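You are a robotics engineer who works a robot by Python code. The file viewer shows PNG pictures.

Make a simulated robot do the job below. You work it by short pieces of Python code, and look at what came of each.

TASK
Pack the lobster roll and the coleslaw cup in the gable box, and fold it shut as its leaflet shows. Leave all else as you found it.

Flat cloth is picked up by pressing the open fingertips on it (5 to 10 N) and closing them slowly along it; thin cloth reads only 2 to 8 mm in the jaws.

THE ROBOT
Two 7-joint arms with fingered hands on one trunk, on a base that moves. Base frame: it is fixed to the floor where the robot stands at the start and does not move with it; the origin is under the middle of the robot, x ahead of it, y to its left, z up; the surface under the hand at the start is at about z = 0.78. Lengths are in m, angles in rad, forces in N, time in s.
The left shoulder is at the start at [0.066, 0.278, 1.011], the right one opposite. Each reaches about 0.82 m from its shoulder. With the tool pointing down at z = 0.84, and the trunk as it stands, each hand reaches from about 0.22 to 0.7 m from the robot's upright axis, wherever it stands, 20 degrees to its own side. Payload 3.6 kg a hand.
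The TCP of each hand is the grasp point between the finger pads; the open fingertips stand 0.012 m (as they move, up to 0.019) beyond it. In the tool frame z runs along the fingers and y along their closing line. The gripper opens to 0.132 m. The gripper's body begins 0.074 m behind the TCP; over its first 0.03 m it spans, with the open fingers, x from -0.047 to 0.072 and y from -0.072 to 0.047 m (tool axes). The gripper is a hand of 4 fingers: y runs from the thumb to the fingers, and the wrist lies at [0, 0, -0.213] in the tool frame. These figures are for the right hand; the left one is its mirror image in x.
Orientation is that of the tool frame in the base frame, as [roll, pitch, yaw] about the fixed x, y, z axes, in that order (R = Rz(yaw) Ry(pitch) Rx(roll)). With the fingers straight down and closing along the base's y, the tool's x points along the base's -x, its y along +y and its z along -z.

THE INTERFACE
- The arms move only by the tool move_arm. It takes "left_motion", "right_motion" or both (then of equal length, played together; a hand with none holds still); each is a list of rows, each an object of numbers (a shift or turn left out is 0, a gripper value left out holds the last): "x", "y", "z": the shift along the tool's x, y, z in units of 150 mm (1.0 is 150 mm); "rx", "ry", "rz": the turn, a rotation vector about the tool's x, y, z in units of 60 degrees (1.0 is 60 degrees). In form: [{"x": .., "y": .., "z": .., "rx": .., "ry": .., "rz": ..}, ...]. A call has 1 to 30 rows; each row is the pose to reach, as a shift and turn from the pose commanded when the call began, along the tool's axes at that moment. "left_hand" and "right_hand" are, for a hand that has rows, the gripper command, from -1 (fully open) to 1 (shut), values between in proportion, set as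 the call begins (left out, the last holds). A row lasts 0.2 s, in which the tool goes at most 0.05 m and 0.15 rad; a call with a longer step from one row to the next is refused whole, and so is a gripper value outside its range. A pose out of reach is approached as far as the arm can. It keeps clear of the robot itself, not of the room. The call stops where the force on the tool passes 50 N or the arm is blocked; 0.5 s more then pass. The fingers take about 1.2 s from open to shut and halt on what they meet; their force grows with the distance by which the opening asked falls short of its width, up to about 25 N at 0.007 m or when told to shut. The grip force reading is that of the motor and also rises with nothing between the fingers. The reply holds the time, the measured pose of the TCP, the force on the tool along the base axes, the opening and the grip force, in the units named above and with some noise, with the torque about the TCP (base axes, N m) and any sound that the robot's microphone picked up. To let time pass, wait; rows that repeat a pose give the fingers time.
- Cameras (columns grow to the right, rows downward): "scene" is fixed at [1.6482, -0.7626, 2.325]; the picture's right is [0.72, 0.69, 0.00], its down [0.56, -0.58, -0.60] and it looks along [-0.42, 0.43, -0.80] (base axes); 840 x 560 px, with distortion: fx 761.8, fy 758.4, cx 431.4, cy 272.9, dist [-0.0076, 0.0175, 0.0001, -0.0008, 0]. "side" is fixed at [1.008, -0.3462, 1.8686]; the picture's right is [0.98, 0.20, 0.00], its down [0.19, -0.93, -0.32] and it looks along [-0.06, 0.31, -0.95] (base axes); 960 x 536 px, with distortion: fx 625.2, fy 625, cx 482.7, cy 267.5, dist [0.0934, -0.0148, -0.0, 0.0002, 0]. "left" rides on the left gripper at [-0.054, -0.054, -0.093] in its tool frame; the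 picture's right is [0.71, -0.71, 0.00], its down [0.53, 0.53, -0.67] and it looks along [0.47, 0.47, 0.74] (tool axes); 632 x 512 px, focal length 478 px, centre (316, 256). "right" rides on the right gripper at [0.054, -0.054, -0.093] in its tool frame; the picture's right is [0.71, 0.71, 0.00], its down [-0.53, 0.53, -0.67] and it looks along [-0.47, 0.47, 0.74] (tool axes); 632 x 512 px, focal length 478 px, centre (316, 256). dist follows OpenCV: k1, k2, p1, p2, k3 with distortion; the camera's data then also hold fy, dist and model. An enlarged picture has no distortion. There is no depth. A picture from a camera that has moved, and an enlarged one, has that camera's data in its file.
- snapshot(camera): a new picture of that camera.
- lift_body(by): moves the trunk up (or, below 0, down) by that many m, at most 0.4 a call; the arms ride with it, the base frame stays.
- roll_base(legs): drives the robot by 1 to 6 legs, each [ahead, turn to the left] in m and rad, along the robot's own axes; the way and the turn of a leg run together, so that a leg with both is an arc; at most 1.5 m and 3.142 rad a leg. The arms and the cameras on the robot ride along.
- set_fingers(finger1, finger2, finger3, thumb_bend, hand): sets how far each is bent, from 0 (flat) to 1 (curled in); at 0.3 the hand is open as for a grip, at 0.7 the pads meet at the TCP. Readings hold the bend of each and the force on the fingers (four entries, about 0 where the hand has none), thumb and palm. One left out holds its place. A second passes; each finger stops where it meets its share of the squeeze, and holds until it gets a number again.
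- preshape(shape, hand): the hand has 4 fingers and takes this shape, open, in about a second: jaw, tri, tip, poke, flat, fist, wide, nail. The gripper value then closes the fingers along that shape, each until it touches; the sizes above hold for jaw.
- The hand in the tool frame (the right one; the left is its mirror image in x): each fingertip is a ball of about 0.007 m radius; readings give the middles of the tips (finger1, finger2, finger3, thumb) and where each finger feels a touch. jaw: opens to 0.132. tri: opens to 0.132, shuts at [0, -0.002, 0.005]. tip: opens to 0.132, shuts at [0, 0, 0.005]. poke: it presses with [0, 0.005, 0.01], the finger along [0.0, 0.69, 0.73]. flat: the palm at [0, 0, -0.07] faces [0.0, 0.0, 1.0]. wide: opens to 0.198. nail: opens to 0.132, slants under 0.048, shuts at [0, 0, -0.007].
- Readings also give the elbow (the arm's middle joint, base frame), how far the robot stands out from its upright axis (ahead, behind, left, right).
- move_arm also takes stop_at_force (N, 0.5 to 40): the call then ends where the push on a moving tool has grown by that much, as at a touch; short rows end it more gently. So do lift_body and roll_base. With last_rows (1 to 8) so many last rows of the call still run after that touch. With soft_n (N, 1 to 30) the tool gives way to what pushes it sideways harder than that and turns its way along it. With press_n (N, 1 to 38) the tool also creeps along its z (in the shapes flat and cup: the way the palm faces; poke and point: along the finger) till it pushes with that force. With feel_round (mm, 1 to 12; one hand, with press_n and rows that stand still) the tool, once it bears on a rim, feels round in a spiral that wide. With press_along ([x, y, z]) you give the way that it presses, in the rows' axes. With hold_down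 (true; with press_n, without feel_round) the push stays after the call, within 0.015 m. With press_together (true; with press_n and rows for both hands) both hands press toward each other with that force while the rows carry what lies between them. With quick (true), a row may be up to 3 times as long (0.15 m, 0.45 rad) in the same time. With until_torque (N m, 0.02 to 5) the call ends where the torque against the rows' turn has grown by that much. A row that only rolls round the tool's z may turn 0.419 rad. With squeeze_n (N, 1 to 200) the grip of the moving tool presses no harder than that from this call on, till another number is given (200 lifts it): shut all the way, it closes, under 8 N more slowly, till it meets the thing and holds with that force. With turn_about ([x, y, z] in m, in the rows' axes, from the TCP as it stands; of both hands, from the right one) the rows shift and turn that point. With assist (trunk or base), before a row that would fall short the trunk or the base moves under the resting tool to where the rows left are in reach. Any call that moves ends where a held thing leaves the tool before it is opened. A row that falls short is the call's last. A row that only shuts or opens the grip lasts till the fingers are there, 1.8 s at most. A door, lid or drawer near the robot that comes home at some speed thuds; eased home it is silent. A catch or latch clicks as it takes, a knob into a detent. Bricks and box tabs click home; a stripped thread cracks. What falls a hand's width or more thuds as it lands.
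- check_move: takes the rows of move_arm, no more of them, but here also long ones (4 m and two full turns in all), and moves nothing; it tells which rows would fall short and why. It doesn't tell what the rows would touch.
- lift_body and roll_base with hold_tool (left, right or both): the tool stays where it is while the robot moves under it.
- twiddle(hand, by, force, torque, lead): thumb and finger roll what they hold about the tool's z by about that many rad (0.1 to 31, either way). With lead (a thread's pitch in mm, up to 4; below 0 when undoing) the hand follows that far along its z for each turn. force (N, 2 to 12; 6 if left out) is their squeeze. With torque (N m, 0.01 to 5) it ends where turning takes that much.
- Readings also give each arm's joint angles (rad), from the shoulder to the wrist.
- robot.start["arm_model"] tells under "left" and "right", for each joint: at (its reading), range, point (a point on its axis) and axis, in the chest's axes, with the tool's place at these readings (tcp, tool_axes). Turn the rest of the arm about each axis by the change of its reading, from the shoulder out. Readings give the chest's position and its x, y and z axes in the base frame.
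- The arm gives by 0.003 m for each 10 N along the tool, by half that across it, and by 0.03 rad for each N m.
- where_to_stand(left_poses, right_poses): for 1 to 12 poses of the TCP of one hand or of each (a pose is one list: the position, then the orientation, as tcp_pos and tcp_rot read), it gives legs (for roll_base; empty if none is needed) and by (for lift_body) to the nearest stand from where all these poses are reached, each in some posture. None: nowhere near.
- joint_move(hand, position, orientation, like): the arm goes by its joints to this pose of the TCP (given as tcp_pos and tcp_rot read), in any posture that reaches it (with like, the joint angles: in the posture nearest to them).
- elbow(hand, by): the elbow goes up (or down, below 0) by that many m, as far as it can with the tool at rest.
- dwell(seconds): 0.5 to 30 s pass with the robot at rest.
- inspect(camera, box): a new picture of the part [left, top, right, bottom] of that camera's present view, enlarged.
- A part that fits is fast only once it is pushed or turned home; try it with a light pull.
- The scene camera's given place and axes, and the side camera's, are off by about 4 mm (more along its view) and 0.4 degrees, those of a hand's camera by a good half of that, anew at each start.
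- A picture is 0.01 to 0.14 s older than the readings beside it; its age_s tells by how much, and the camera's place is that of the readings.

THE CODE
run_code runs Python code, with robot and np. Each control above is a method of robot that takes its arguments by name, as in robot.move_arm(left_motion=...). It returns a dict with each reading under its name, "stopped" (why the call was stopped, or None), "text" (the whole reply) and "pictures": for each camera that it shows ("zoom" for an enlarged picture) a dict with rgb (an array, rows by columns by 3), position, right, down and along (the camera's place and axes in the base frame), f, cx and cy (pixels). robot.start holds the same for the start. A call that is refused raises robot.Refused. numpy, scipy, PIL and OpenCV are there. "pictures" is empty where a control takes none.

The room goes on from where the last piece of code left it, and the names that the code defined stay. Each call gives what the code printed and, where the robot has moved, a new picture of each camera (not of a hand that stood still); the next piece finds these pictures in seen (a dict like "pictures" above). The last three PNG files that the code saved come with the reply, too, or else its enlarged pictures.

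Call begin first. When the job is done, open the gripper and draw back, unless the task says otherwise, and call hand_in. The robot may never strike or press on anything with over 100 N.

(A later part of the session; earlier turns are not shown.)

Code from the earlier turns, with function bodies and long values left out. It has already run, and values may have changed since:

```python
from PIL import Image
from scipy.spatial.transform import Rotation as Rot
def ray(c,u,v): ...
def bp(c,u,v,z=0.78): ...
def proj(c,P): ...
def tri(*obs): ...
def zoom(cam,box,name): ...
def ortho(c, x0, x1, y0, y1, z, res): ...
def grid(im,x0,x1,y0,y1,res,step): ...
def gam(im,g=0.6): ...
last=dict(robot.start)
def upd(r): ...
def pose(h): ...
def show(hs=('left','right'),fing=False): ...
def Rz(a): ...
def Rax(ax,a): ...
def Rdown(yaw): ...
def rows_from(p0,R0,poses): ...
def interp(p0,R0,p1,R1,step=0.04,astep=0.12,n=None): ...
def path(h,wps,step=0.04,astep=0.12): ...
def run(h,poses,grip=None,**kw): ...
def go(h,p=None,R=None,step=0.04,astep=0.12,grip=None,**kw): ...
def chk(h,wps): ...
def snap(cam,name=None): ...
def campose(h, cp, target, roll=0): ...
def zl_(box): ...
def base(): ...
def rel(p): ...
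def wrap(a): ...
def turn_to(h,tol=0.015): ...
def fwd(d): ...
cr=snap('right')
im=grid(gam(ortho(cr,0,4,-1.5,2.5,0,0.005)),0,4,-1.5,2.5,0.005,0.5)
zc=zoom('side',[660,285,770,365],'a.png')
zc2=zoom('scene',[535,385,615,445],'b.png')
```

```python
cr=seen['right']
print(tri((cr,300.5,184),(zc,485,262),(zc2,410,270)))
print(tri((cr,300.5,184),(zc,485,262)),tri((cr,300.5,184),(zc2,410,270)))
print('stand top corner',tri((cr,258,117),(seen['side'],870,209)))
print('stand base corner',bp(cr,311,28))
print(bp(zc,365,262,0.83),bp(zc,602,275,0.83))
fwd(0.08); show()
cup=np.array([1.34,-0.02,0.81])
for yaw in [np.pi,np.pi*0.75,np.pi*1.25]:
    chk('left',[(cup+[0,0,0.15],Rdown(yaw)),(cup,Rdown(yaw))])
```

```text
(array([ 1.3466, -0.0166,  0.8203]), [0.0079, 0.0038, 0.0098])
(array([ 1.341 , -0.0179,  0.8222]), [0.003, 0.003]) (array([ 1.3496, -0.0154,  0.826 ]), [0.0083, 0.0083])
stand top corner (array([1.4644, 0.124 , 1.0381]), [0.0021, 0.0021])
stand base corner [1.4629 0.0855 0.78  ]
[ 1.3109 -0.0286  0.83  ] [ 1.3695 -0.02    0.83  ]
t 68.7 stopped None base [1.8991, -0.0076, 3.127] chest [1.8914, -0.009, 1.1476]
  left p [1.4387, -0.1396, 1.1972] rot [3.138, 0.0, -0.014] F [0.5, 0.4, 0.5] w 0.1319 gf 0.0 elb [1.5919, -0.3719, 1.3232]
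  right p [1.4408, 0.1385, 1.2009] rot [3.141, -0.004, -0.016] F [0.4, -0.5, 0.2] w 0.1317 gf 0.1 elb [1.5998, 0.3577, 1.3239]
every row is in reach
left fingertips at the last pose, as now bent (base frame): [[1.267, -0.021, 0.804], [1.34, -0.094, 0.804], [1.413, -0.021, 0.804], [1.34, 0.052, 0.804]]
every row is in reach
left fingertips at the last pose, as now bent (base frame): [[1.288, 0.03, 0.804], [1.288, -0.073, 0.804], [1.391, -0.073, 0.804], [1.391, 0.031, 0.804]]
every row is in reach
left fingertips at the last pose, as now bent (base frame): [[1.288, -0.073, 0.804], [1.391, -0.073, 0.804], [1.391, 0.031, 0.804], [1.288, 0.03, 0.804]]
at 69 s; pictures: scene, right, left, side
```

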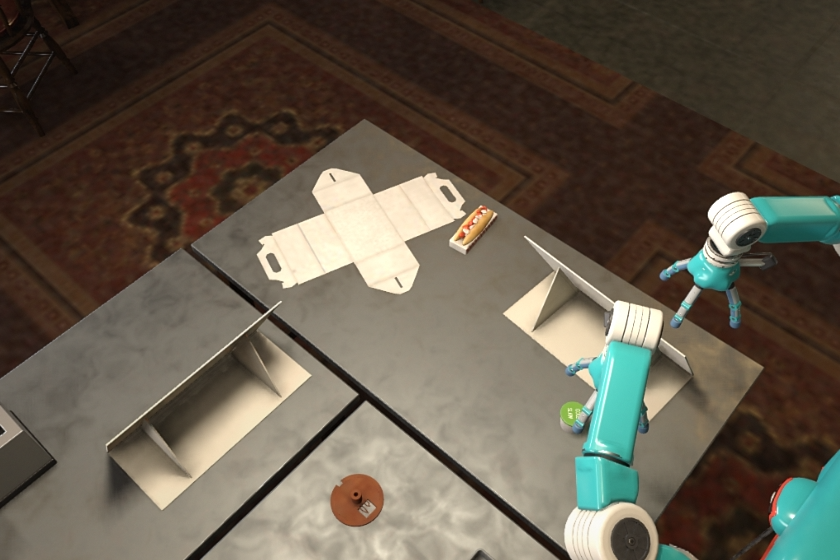

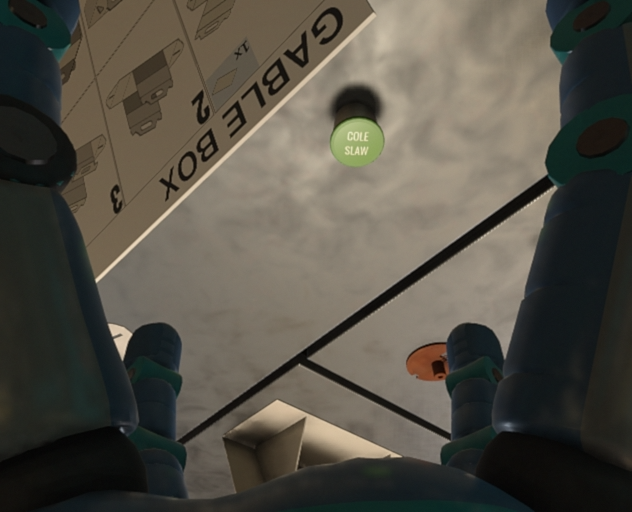

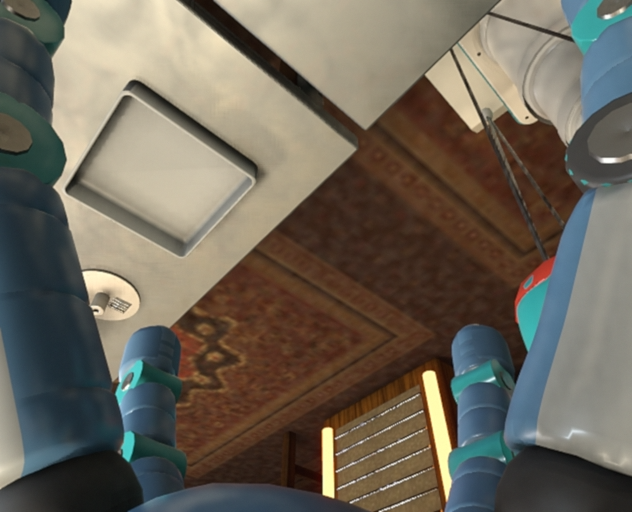

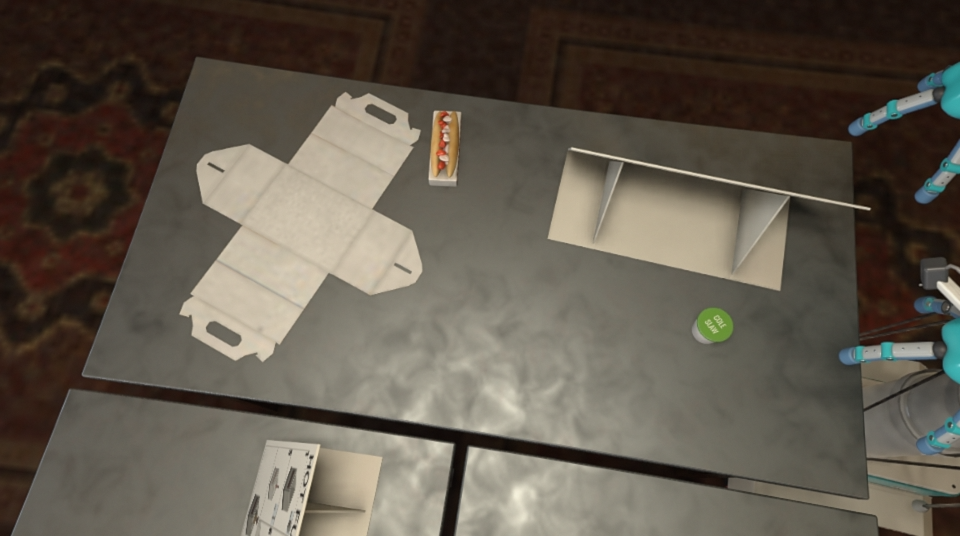

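```python
cr2=seen['right']
go('right',[1.47,0.26,1.22])
go('left',[1.34,-0.12,1.05],Rdown(np.pi))
go('left',[1.325,-0.02,0.93],Rdown(np.pi))
show('left',True)
```

```text
t 72.5 stopped None base [1.8991, -0.0076, 3.127] chest [1.8903, -0.0094, 1.1451]
  left p [1.3256, -0.0219, 0.9276] rot [-3.14, 0.0, 0.005] F [0.8, 0.4, 0.7] w 0.1319 gf 0.0 elb [1.5434, -0.2108, 1.1647]
    bend [0.3, 0.3, 0.3, 0.3] ff [0.0, 0.1, 0.0, 0.0, 0.1, 0.0] tips [[-0.0734, 0.0002, 0.0057], [-0.0002, 0.0733, 0.0054], [0.073, 0.0, 0.0053], [-0.0006, -0.0726, 0.0056]] q [1.656, 0.183, -1.452, 0.672, -1.415, 1.468, -0.754]
at 72 s; pictures: scene, right, left, side
```

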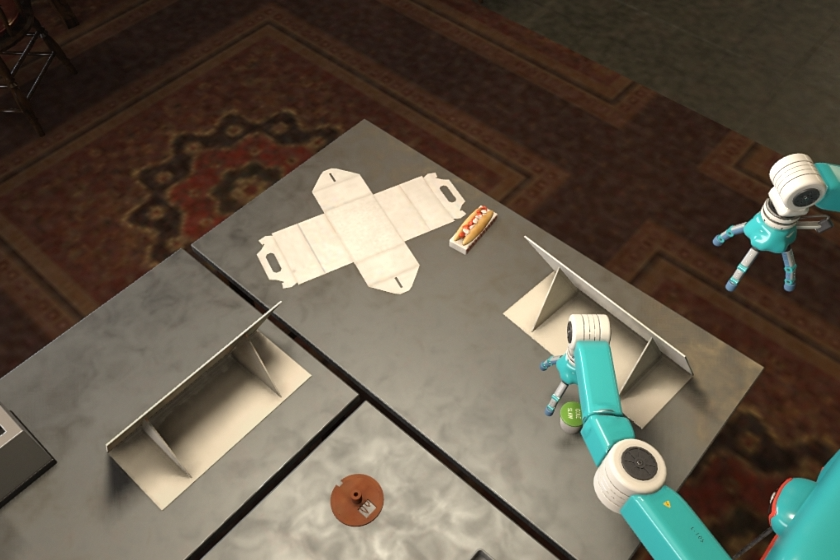

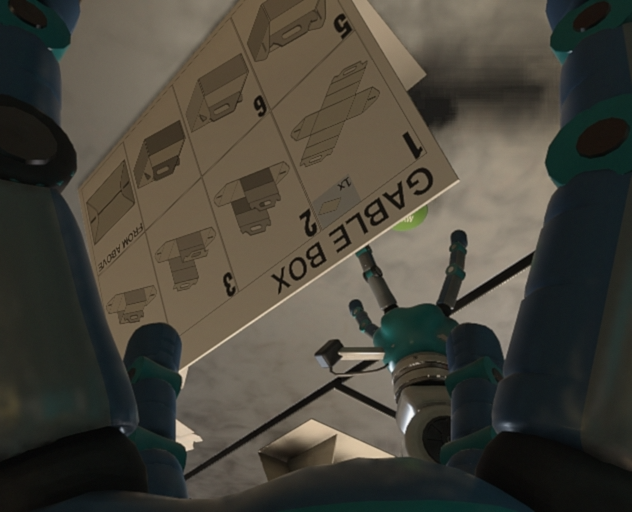

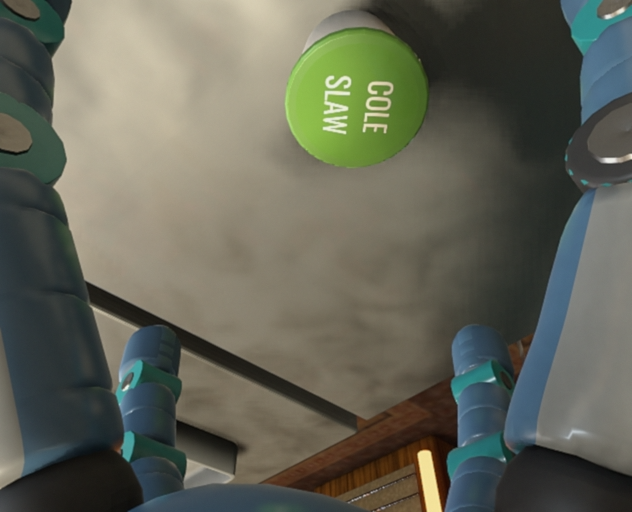

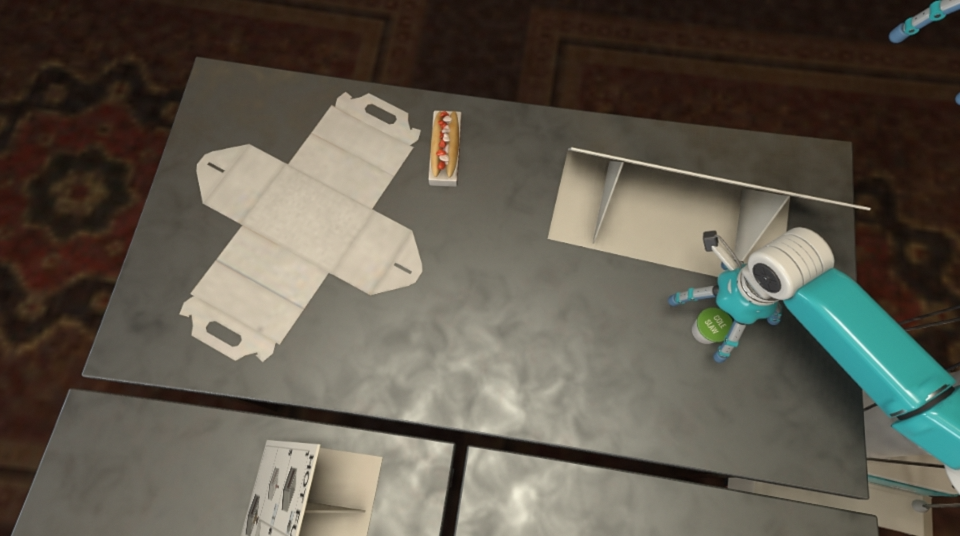

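```python
cl=seen['left']
P,e=tri((cl,357,100),(cr,300.5,184),(cr2,357,143)); print(P,e)
print(tri((cl,357,100),(zc,485,262)))
print(np.linalg.norm(bp(cl,286,100,P[2])-bp(cl,429,100,P[2])), bp(cl,357,100,P[2]))
r=upd(robot.lift_body(by=-0.07,hold_tool='both')); show()
```

```text
[ 1.3428 -0.0152  0.8284] [0.0008, 0.0023, 0.003]
(array([ 1.3461, -0.0178,  0.8154]), [0.001, 0.001])
0.05949003966935073 [ 1.3422 -0.0145  0.8284]
t 74.3 stopped None base [1.8991, -0.0076, 3.127] chest [1.8845, -0.009, 1.0782]
  left p [1.3237, -0.0222, 0.9279] rot [-3.138, 0.002, 0.005] F [0.3, -0.5, -0.6] w 0.1319 gf 0.1 elb [1.539, -0.2214, 1.1397]
  right p [1.4703, 0.2614, 1.2197] rot [3.141, -0.004, -0.016] F [-0.4, 0.2, 0.1] w 0.1317 gf 0.1 elb [1.6633, 0.4256, 1.2978]
at 74 s; pictures: scene, side
```

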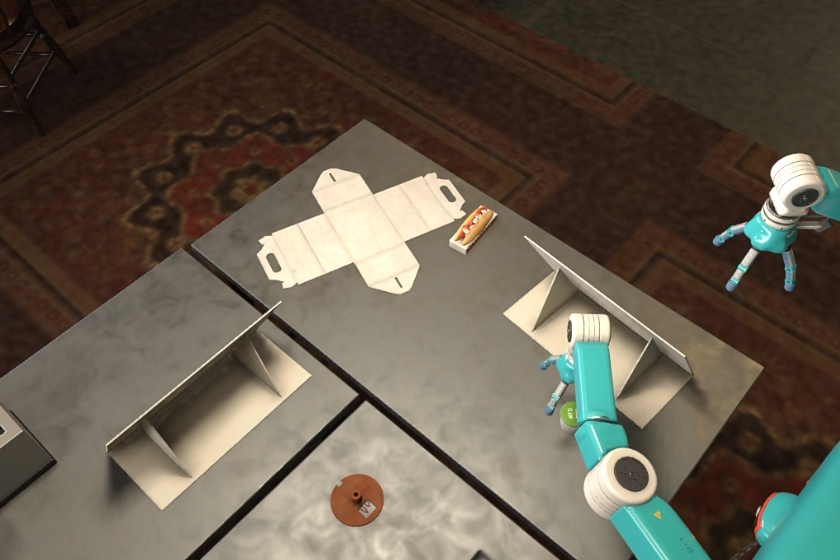

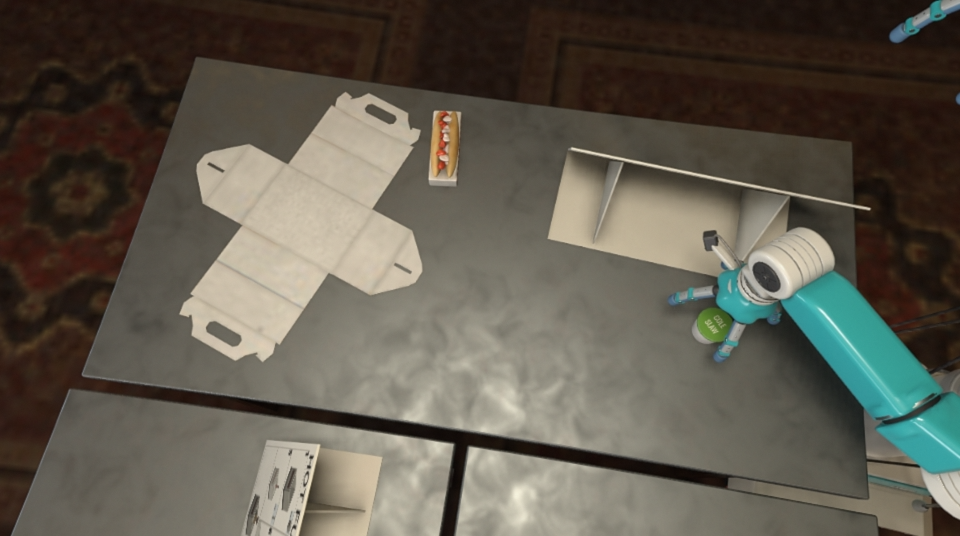

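```python
go('left',[1.3425,-0.015,0.89],Rdown(np.pi),grip=-0.6)
r=go('left',[1.3425,-0.015,0.818],Rdown(np.pi),stop_at_force=4); show('left',True)
def hold(h,n=3,grip=None,**kw):
    a={h+'_motion':[dict(x=0)]*n}
    if grip is not None: a[h+'_hand']=grip
    return upd(robot.move_arm(**a,**kw))
if not r['stopped']:
    r=hold('left',4,grip=1,squeeze_n=8); print(r['text'])
```

```text
t 78.2 stopped None base [1.8991, -0.0076, 3.127] chest [1.8844, -0.009, 1.0781]
  left p [1.3438, -0.0161, 0.8186] rot [3.139, -0.001, -0.005] F [0.0, -0.1, -0.1] w 0.103 gf 0.0 elb [1.5335, -0.2309, 1.0856]
    bend [0.38, 0.38, 0.38, 0.39] ff [0.0, 0.0, 0.1, 0.1, 0.0, 0.0] tips [[-0.0592, 0.0003, 0.0048], [0.0002, 0.0585, 0.0046], [0.0587, -0.0002, 0.0051], [-0.0002, -0.0592, 0.0051]] q [1.628, 0.243, -1.503, 0.878, -1.436, 1.379, -0.623]
time_s: 81.8
left_tcp_pos: [1.3437, -0.0162, 0.8188]
left_tcp_rot: [3.141, -0.001, -0.004]
left_contact_force: [0.5, -0.5, -0.1]
left_mean force: [0.01, -0.08, 0.08]
left_moment: [-0.02, 0.0, -0.02]
left_grip_width: 0.0494
left_grip_force: 8.4
left_shape: jaw
left_bend: [0.56, 0.55, 0.55, 0.55]
left_finger forces: [7.3, 7.5, 7.1, 0.1, 5.9, 0.0]
left_fingertips: [[-0.0301, 0.0003, 0.0051], [-0.0003, 0.0306, 0.0044], [0.0313, -0.0007, 0.0051], [0.0004, -0.0312, 0.0042]]
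left_touch: [[-0.0252, -0.0011, 0.0038], [-0.0016, 0.0273, 0.0054], [0.0267, 0.0013, 0.0042], [0.0008, -0.0265, 0.0042]]
left_joint angles: [1.63, 0.243, -1.503, 0.88, -1.436, 1.379, -0.621]
left_elbow: [1.5335, -0.2309, 1.0856]
right_tcp_pos: [1.4702, 0.2615, 1.2193]
right_tcp_rot: [3.141, -0.004, -0.016]
right_contact_force: [-0.1, 0.2, -0.2]
right_mean force: [0.09, -0.12, 0.02]
right_moment: [-0.02, -0.02, -0.01]
right_grip_width: 0.1317
right_grip_force: 0.2
right_shape: jaw
right_bend: [0.3, 0.3, 0.3, 0.3]
right_finger forces: [0.0, 0.0, 0.1, 0.0, 0.0, 0.0]
right_fingertips: [[0.0721, 0.0001, 0.0056], [-0.0001, 0.0732, 0.0039], [-0.073, 0.0001, 0.0044], [0.0002, -0.0722, 0.0048]]
right_joint angles: [2.229, 1.141, -1.426, 1.372, 2.162, -2.011, -0.744]
right_elbow: [1.6626, 0.427, 1.2981]
left joints allow a turn about the tool's z of: [2.269, -3.665]
trunk travel left (down, up): [-0.354, 0.322]
robot x, y, heading: [1.8991, -0.0076, 3.127]
stands out: [0.633, 0.261, 0.347, 0.505]
chest position: [1.8844, -0.009, 1.0781]
chest axes: [[-0.9981, 0.0126, -0.0603], [-0.0126, -0.9999, 0.0], [-0.0603, 0.0008, 0.9982]]
at 82 s; pictures: scene, left, side
```

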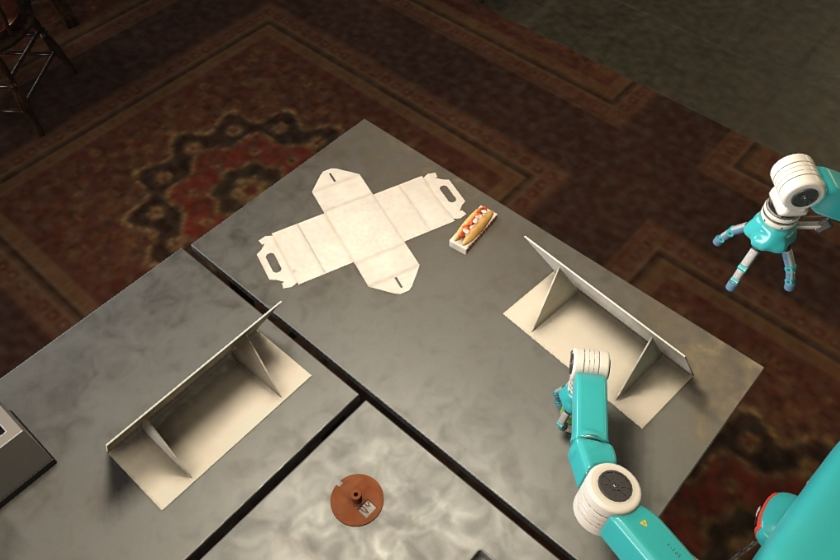

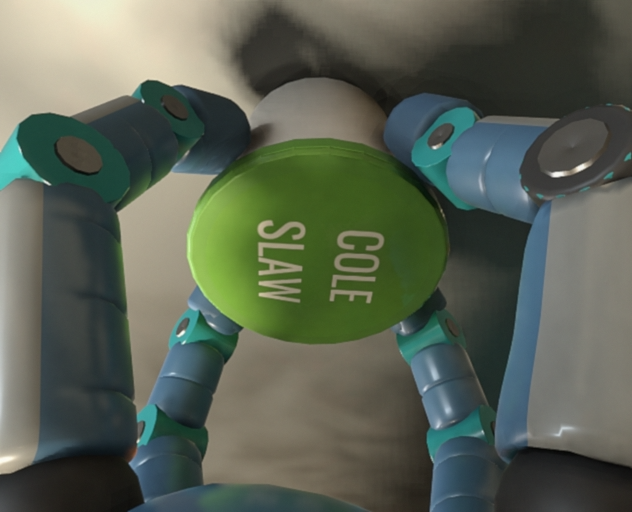

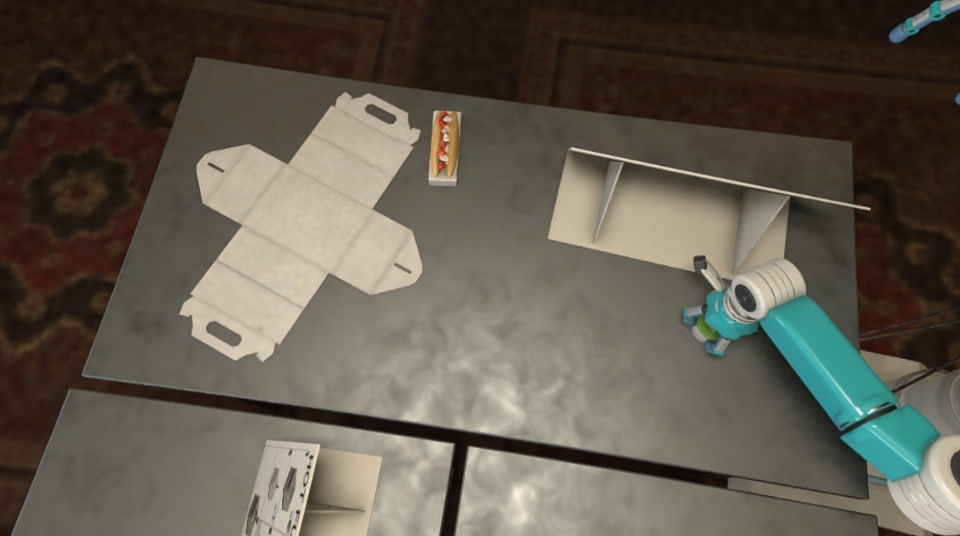

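```python
go('left',[1.3435,-0.018,0.86],step=0.01)
r=upd(robot.dwell(seconds=1)); print(r['left_mean force'],r['left_grip_width'])
go('left',[1.40,-0.14,0.98],step=0.03)
upd(robot.lift_body(by=0.07))
go('left',rel([0.46,0.14,1.16]),step=0.03)
go('right',rel([0.46,-0.14,1.2]))
show(); print(last['stands out'])
```

```text
[-0.09, -0.12, -1.17] 0.0496
t 90.3 stopped None base [1.8991, -0.0076, 3.127] chest [1.8903, -0.0084, 1.1469]
  left p [1.4394, -0.1398, 1.1615] rot [3.135, -0.006, -0.004] F [0.4, 1.3, -0.9] w 0.0319 gf 8.0 elb [1.5794, -0.3791, 1.3007]
  right p [1.4445, 0.1398, 1.1993] rot [-3.141, -0.002, -0.015] F [0.6, -0.8, 0.4] w 0.1317 gf 0.0 elb [1.6218, 0.359, 1.3585]
[0.537, 0.261, 0.439, 0.44]
at 90 s; pictures: scene, right, left, side
```

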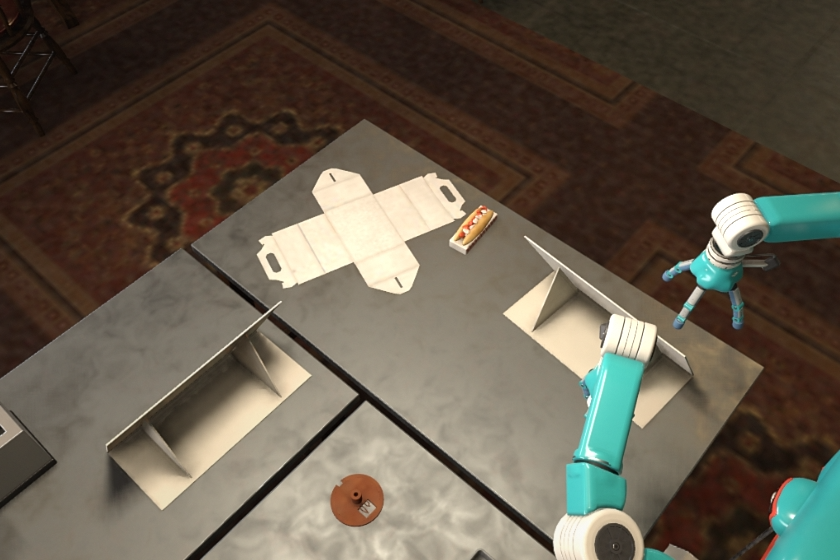

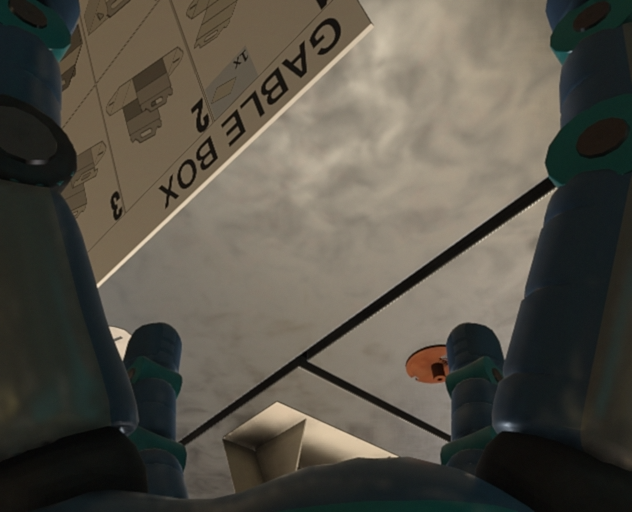

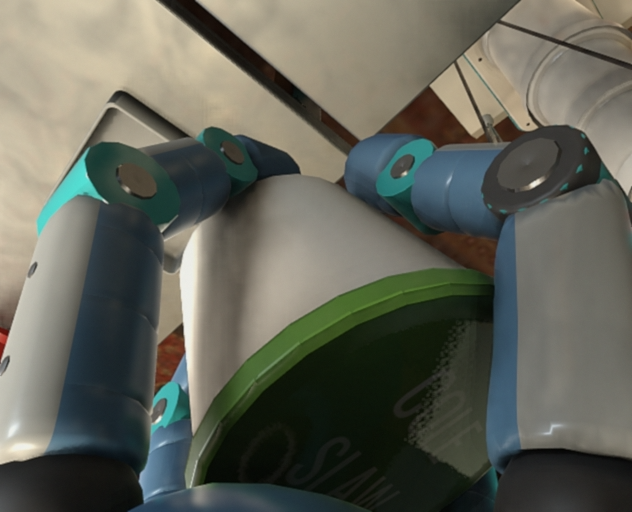

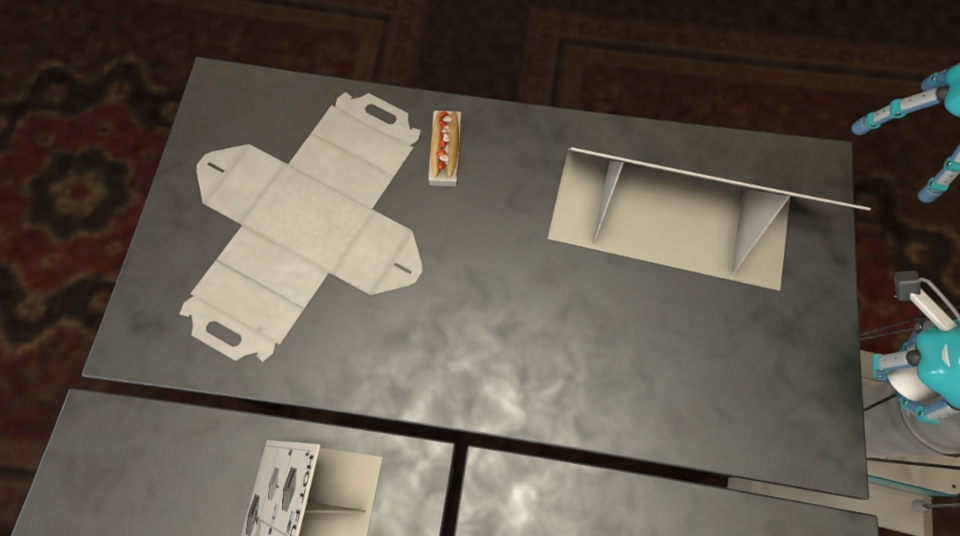

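```python
r=upd(robot.dwell(seconds=1)); print(r['text'][:700])
z=zoom('side',[840,290,960,440],'a.png')
pl=pose('left')[0]
p,R=campose('right',pl+np.array([0.0,0.33,0.12]),pl+[0,0,0.02]); print(p,Rot.from_matrix(R).as_euler('xyz'))
chk('right',[(p,R)])
```

```text
time_s: 91.3
left_tcp_pos: [1.439, -0.1402, 1.161]
left_tcp_rot: [3.135, -0.006, -0.004]
left_contact_force: [0.3, 0.1, -0.9]
left_mean force: [-0.31, -0.45, -1.14]
left_moment: [0.01, 0.0, -0.02]
left_grip_width: 0.0314
left_grip_force: 7.9
left_shape: jaw
left_bend: [0.67, 0.68, 0.66, 0.6]
left_finger forces: [3.6, 3.6, 5.0, 0.0, 5.3, 0.1]
left_fingertips: [[-0.014, 0.0005, 0.0015], [-0.0003, 0.0133, 0.0011], [0.0168, 0.0005, 0.0034], [0.0003, -0.019, 0.0032]]
left_touch: [[-0.0264, -0.0007, -0.0106], [0.0007, 0.0277, -0.0179], [0.016, 0.0, -0.0018], [0.0007, -0.0383, -0.0454]]
left_joint angles: [1.901, 0.838, -1.239, 1.497, -1.171, 1.801, -0.435]
left_elbow: [1.583, -0.3794, 1.2962]
righ
[1.4391 0.0762 1.2412] [2.7361 0.3762 0.7079]
every row is in reach
right fingertips at the last pose, as now bent (base frame): [[1.489, 0.117, 1.211], [1.489, 0.03, 1.265], [1.386, 0.03, 1.265], [1.387, 0.117, 1.211]]
at 91 s; pictures: scene, side, a.png
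```

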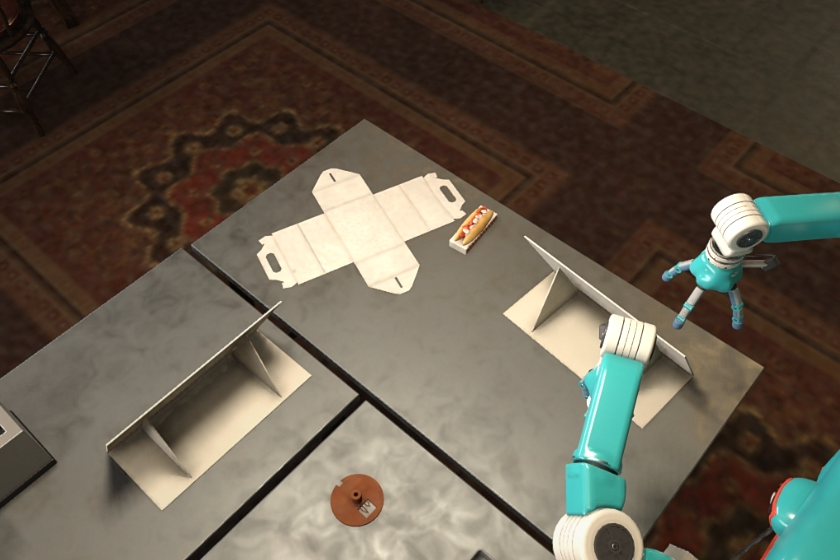

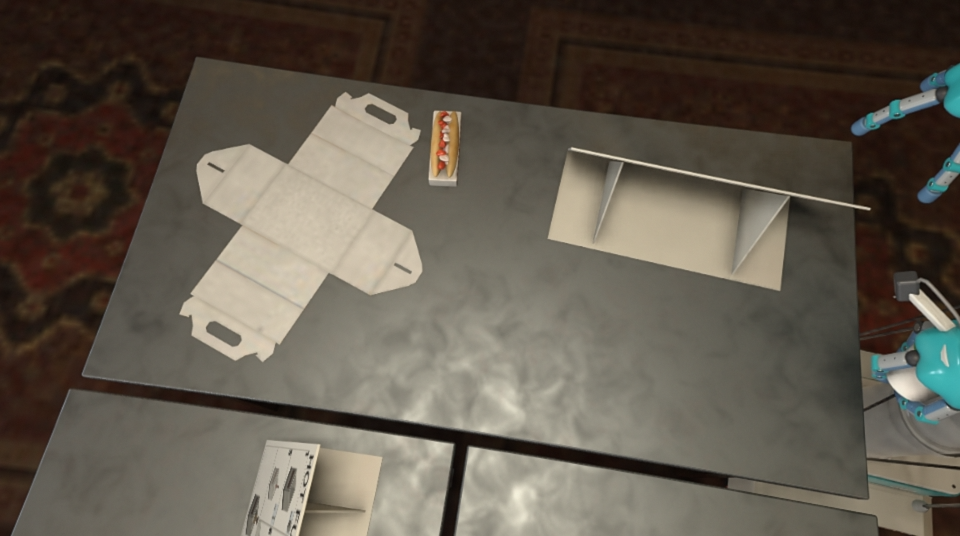

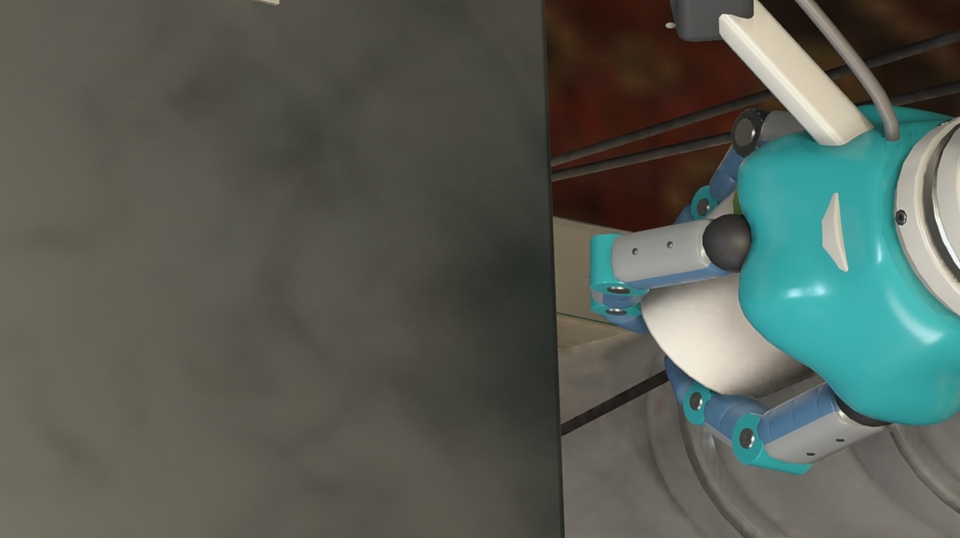

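```python
go('left',[1.42,-0.13,1.0],step=0.03)
upd(robot.lift_body(by=-0.07))
go('left',[1.40,-0.10,0.84],step=0.02)
r=upd(robot.dwell(seconds=0.5)); print(r['text'][:640])
cl=snap('left'); Image.fromarray(gam(cl['rgb'],0.6)).resize((1264,1024),Image.LANCZOS).save('a.png')
show()
```

```text
time_s: 96.4
left_tcp_pos: [1.4014, -0.0992, 0.837]
left_tcp_rot: [3.136, -0.005, -0.004]
left_contact_force: [0.2, -0.6, -1.7]
left_mean force: [-0.09, -0.28, -0.89]
left_moment: [0.0, 0.02, 0.0]
left_grip_width: 0.0322
left_grip_force: 8.2
left_shape: jaw
left_bend: [0.67, 0.69, 0.66, 0.6]
left_finger forces: [3.6, 3.8, 4.3, 0.1, 5.6, 0.1]
left_fingertips: [[-0.0138, 0.0, 0.0022], [-0.0004, 0.0127, -0.0005], [0.0166, 0.0002, 0.0017], [0.0003, -0.019, 0.0032]]
left_touch: [[-0.025, 0.0, -0.0106], [0.0004, 0.0282, -0.0184], [0.016, -0.0005, -0.0042], [0.0008, -0.0387, -0.0456]]
left_joint angles: [1.482, 0.611, -1.312, 1.496, -1.611
t 96.4 stopped None base [1.8991, -0.0076, 3.127] chest [1.8848, -0.0083, 1.0754]
  left p [1.4014, -0.0992, 0.837] rot [3.136, -0.005, -0.004] F [0.2, -0.6, -1.7] w 0.0322 gf 8.2 elb [1.5347, -0.3546, 1.0766]
  right p [1.4426, 0.1392, 1.1309] rot [3.141, -0.005, -0.016] F [0.7, 0.2, -1.7] w 0.1317 gf 0.0 elb [1.574, 0.3628, 1.2142]
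at 96 s; pictures: scene, right, left, side, a.png
```

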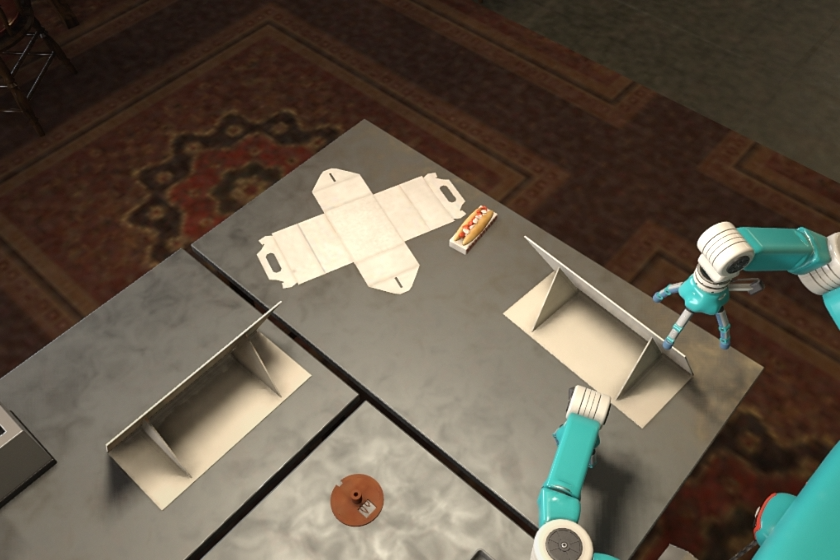

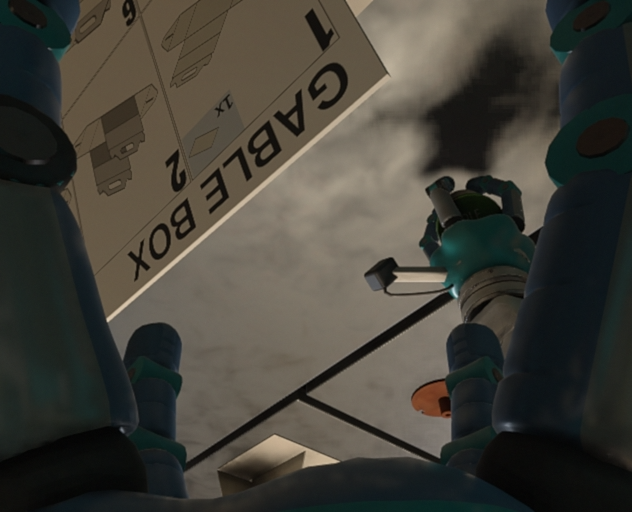

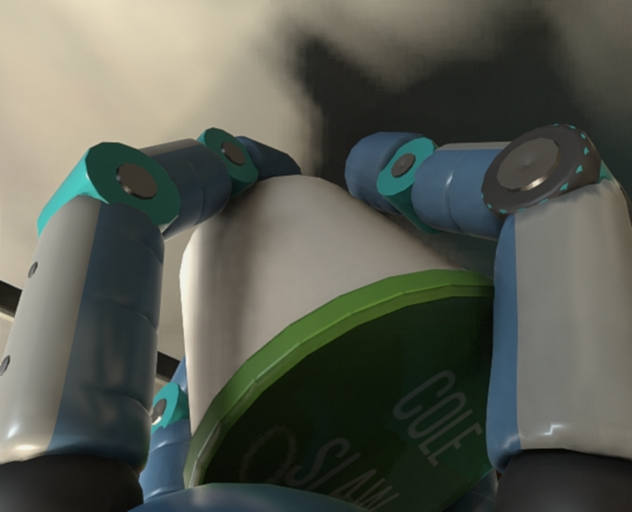

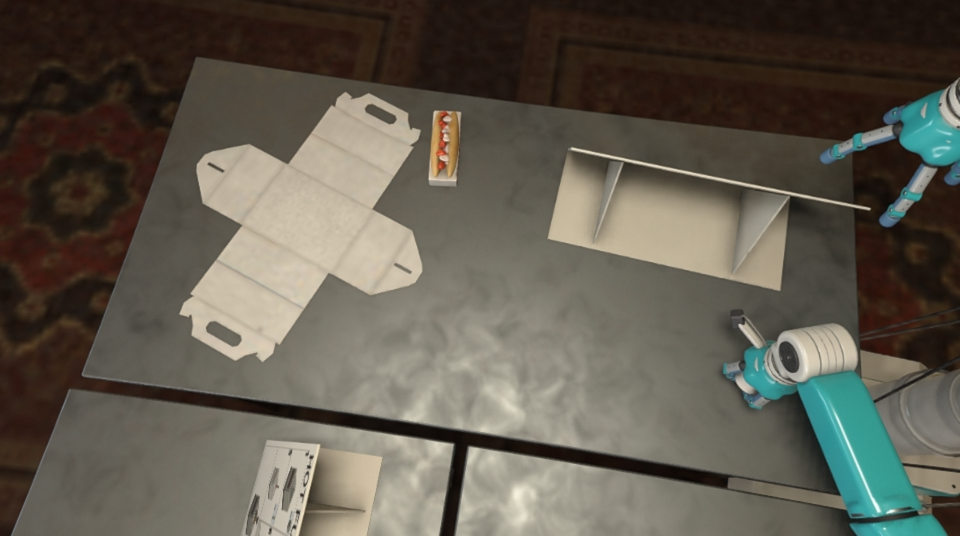

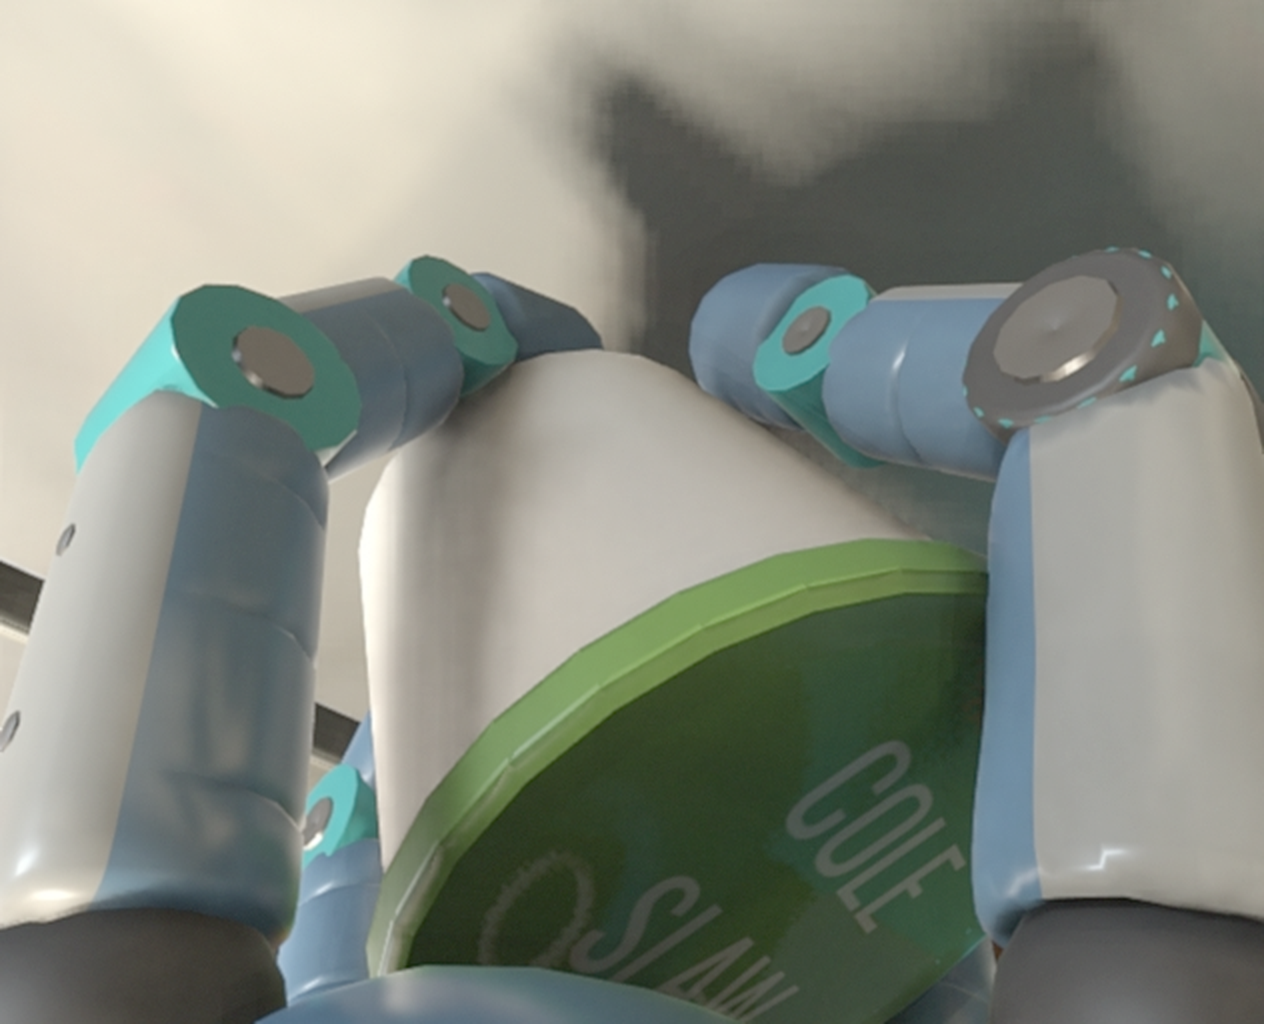

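```python
from scipy.optimize import least_squares
pt,Rt=pose('left')
lid=np.array([(385,975),(410,900),(445,850),(510,770),(600,690),(700,632),(800,590),(900,570),(980,575),(900,1020),(985,935)])/2
bot=np.array([(362,530),(375,490),(400,450),(520,365),(600,350),(660,362)])/2
def cres(x):
    c=x[:3]; n=np.array([x[3],x[4],1]); n/=np.linalg.norm(n); out=[]
    for pts_,cc,rr in ((lid,c,0.0295),(bot,c+n*0.047,x[5])):
        for u,v in pts_:
            o,d=ray(cl,u,v); o=Rt.T@(o-pt); d=Rt.T@d
            q=o+d*((cc-o)@n)/(d@n); out.append(np.linalg.norm(q-cc)-rr)
    out.append((x[5]-0.023)*0.3)
    return np.array(out)*1000
s=least_squares(cres,[0,0,-0.05,-0.3,0.3,0.023]); n=np.array([s.x[3],s.x[4],1]); n/=np.linalg.norm(n)
print(s.x,s.fun.round(1),n,np.degrees(np.arccos(n[2])),'bottom',s.x[:3]+n*0.047)
```

```text
[ 0.0022 -0.0139 -0.0591 -0.1759  0.4068  0.0247] [-0.   0.1 -0.2 -0.1  0.2 -0.   0.  -0.1 -0.3  0.8 -0.8 -0.5 -0.1  0.1  0.4  0.4 -0.1  0.5] [-0.1608  0.3719  0.9142] 23.903287801309116 bottom [-0.0054  0.0036 -0.0161]
at 96 s; pictures: none, as the robot has not moved
```

```python
def gv(w): return float(np.clip(1-w/0.066,-1,1))
go('left',[1.40,-0.10,0.805],step=0.01)
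r=go('left',[1.40,-0.10,0.775],step=0.002,stop_at_force=2); show('left',True)
zt=pose('left')[0][2]
go('left',[1.40,-0.10,zt+0.004])
hold('left',3,grip=gv(0.038)); show('left',True)
```

```text
STOPPED stopped in row 10 (left hand): the force on the tool changed by as much as was asked; the commanded pose now lies on the row's line, as far along as the tool got
t 100.2 stopped stopped in row 10 (left hand): the force on the tool changed by as much as was asked; the commanded pose now lies on the row's line, as far along as the tool got base [1.8991, -0.0076, 3.127] chest [1.8848, -0.0083, 1.0754]
  left p [1.3985, -0.1003, 0.7903] rot [3.136, -0.005, -0.004] F [1.0, -1.0, -1.1] w 0.0323 gf 8.7 elb [1.5364, -0.3502, 1.0493]
    bend [0.67, 0.69, 0.66, 0.6] ff [3.5, 3.8, 4.2, 0.0, 5.9, 0.1] tips [[-0.0138, 0.0, 0.0022], [-0.0006, 0.0126, -0.0002], [0.0166, 0.0002, 0.0017], [0.0003, -0.019, 0.0032]] q [1.417, 0.576, -1.354, 1.45, -1.672, 1.433, -0.407]
t 102.2 stopped None base [1.8991, -0.0076, 3.127] chest [1.8848, -0.0083, 1.0754]
  left p [1.399, -0.1002, 0.795] rot [3.136, -0.005, -0.004] F [-0.1, 0.2, -0.8] w 0.0376 gf 0.1 elb [1.5378, -0.3523, 1.0547]
    bend [0.65, 0.66, 0.63, 0.58] ff [0.9, 0.1, 1.1, 0.1, 0.4, 0.0] tips [[-0.0173, -0.0002, 0.0019], [-0.0004, 0.0162, 0.0017], [0.0195, 0.0002, 0.0025], [-0.001, -0.0216, 0.003]] q [1.422, 0.578, -1.351, 1.457, -1.669, 1.438, -0.401]
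at 102 s; pictures: scene, left, side
```

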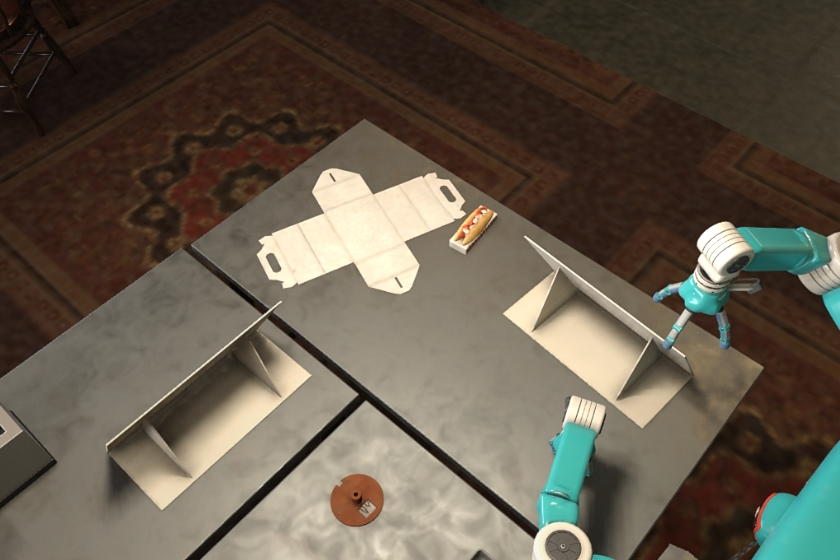

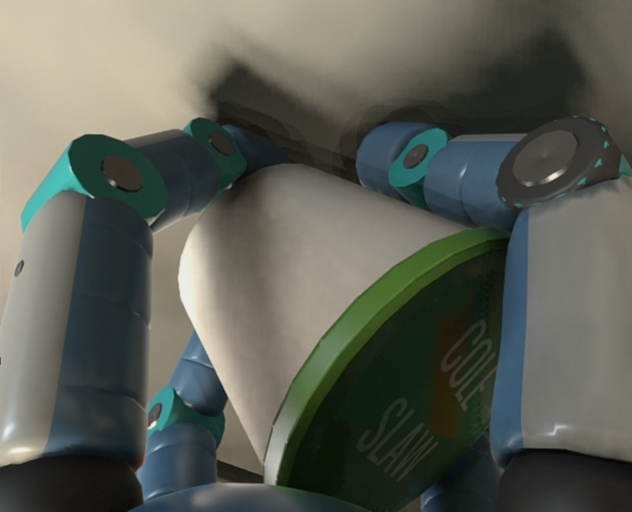

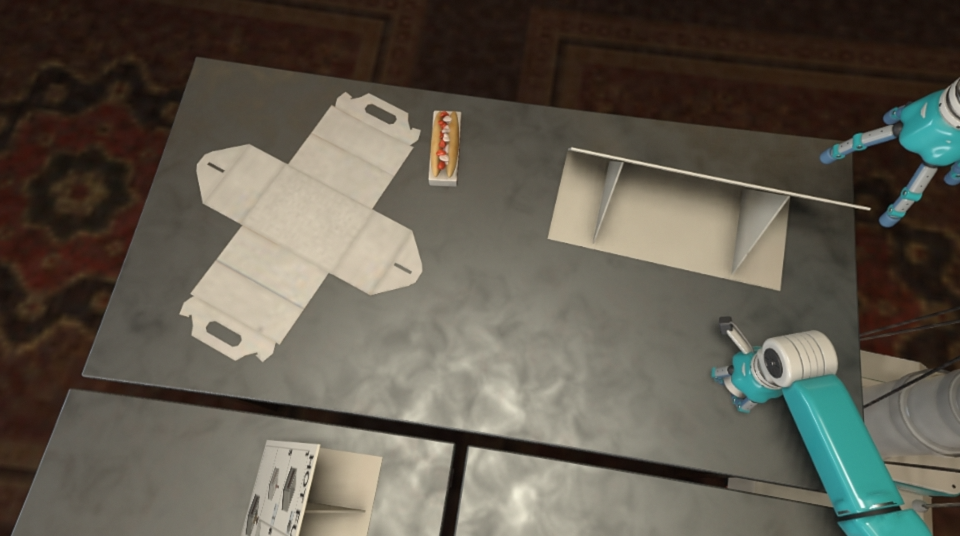

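```python
cl=snap('left'); Image.fromarray(gam(cl['rgb'],0.6)).resize((1264,1024),Image.LANCZOS).save('a.png')
pt,Rt=pose('left')
lid=np.array([(277,480),(284,445),(298,405),(325,365),(365,315),(410,275),(455,252),(505,240),(400,508),(450,470),(488,430)])
bot=np.array([(178,280),(183,250),(200,215),(235,180),(275,165),(310,166)])
s=least_squares(cres,s.x); n=np.array([s.x[3],s.x[4],1]); n/=np.linalg.norm(n)
print(s.x,s.fun.round(1),n,np.degrees(np.arccos(n[2])),'bottom',s.x[:3]+n*0.047); print(last['left_touch'])
```

```text
[ 0.0103 -0.0176 -0.0499 -0.3618  0.5861  0.0255] [-0.6 -0.5  0.2 -0.1  0.2  0.4 -0.3 -0.4 -1.   0.   0.8 -0.1  0.3  0.7  0.8 -0.2 -1.3  0.8] [-0.298   0.4827  0.8235] 34.55953543619847 bottom [-0.0037  0.0051 -0.0112]
[[-0.0258, -0.0021, -0.0099], None, [0.0151, 0.0008, 0.0004], [0.0, -0.039, -0.0389]]
at 102 s; pictures: a.png
```

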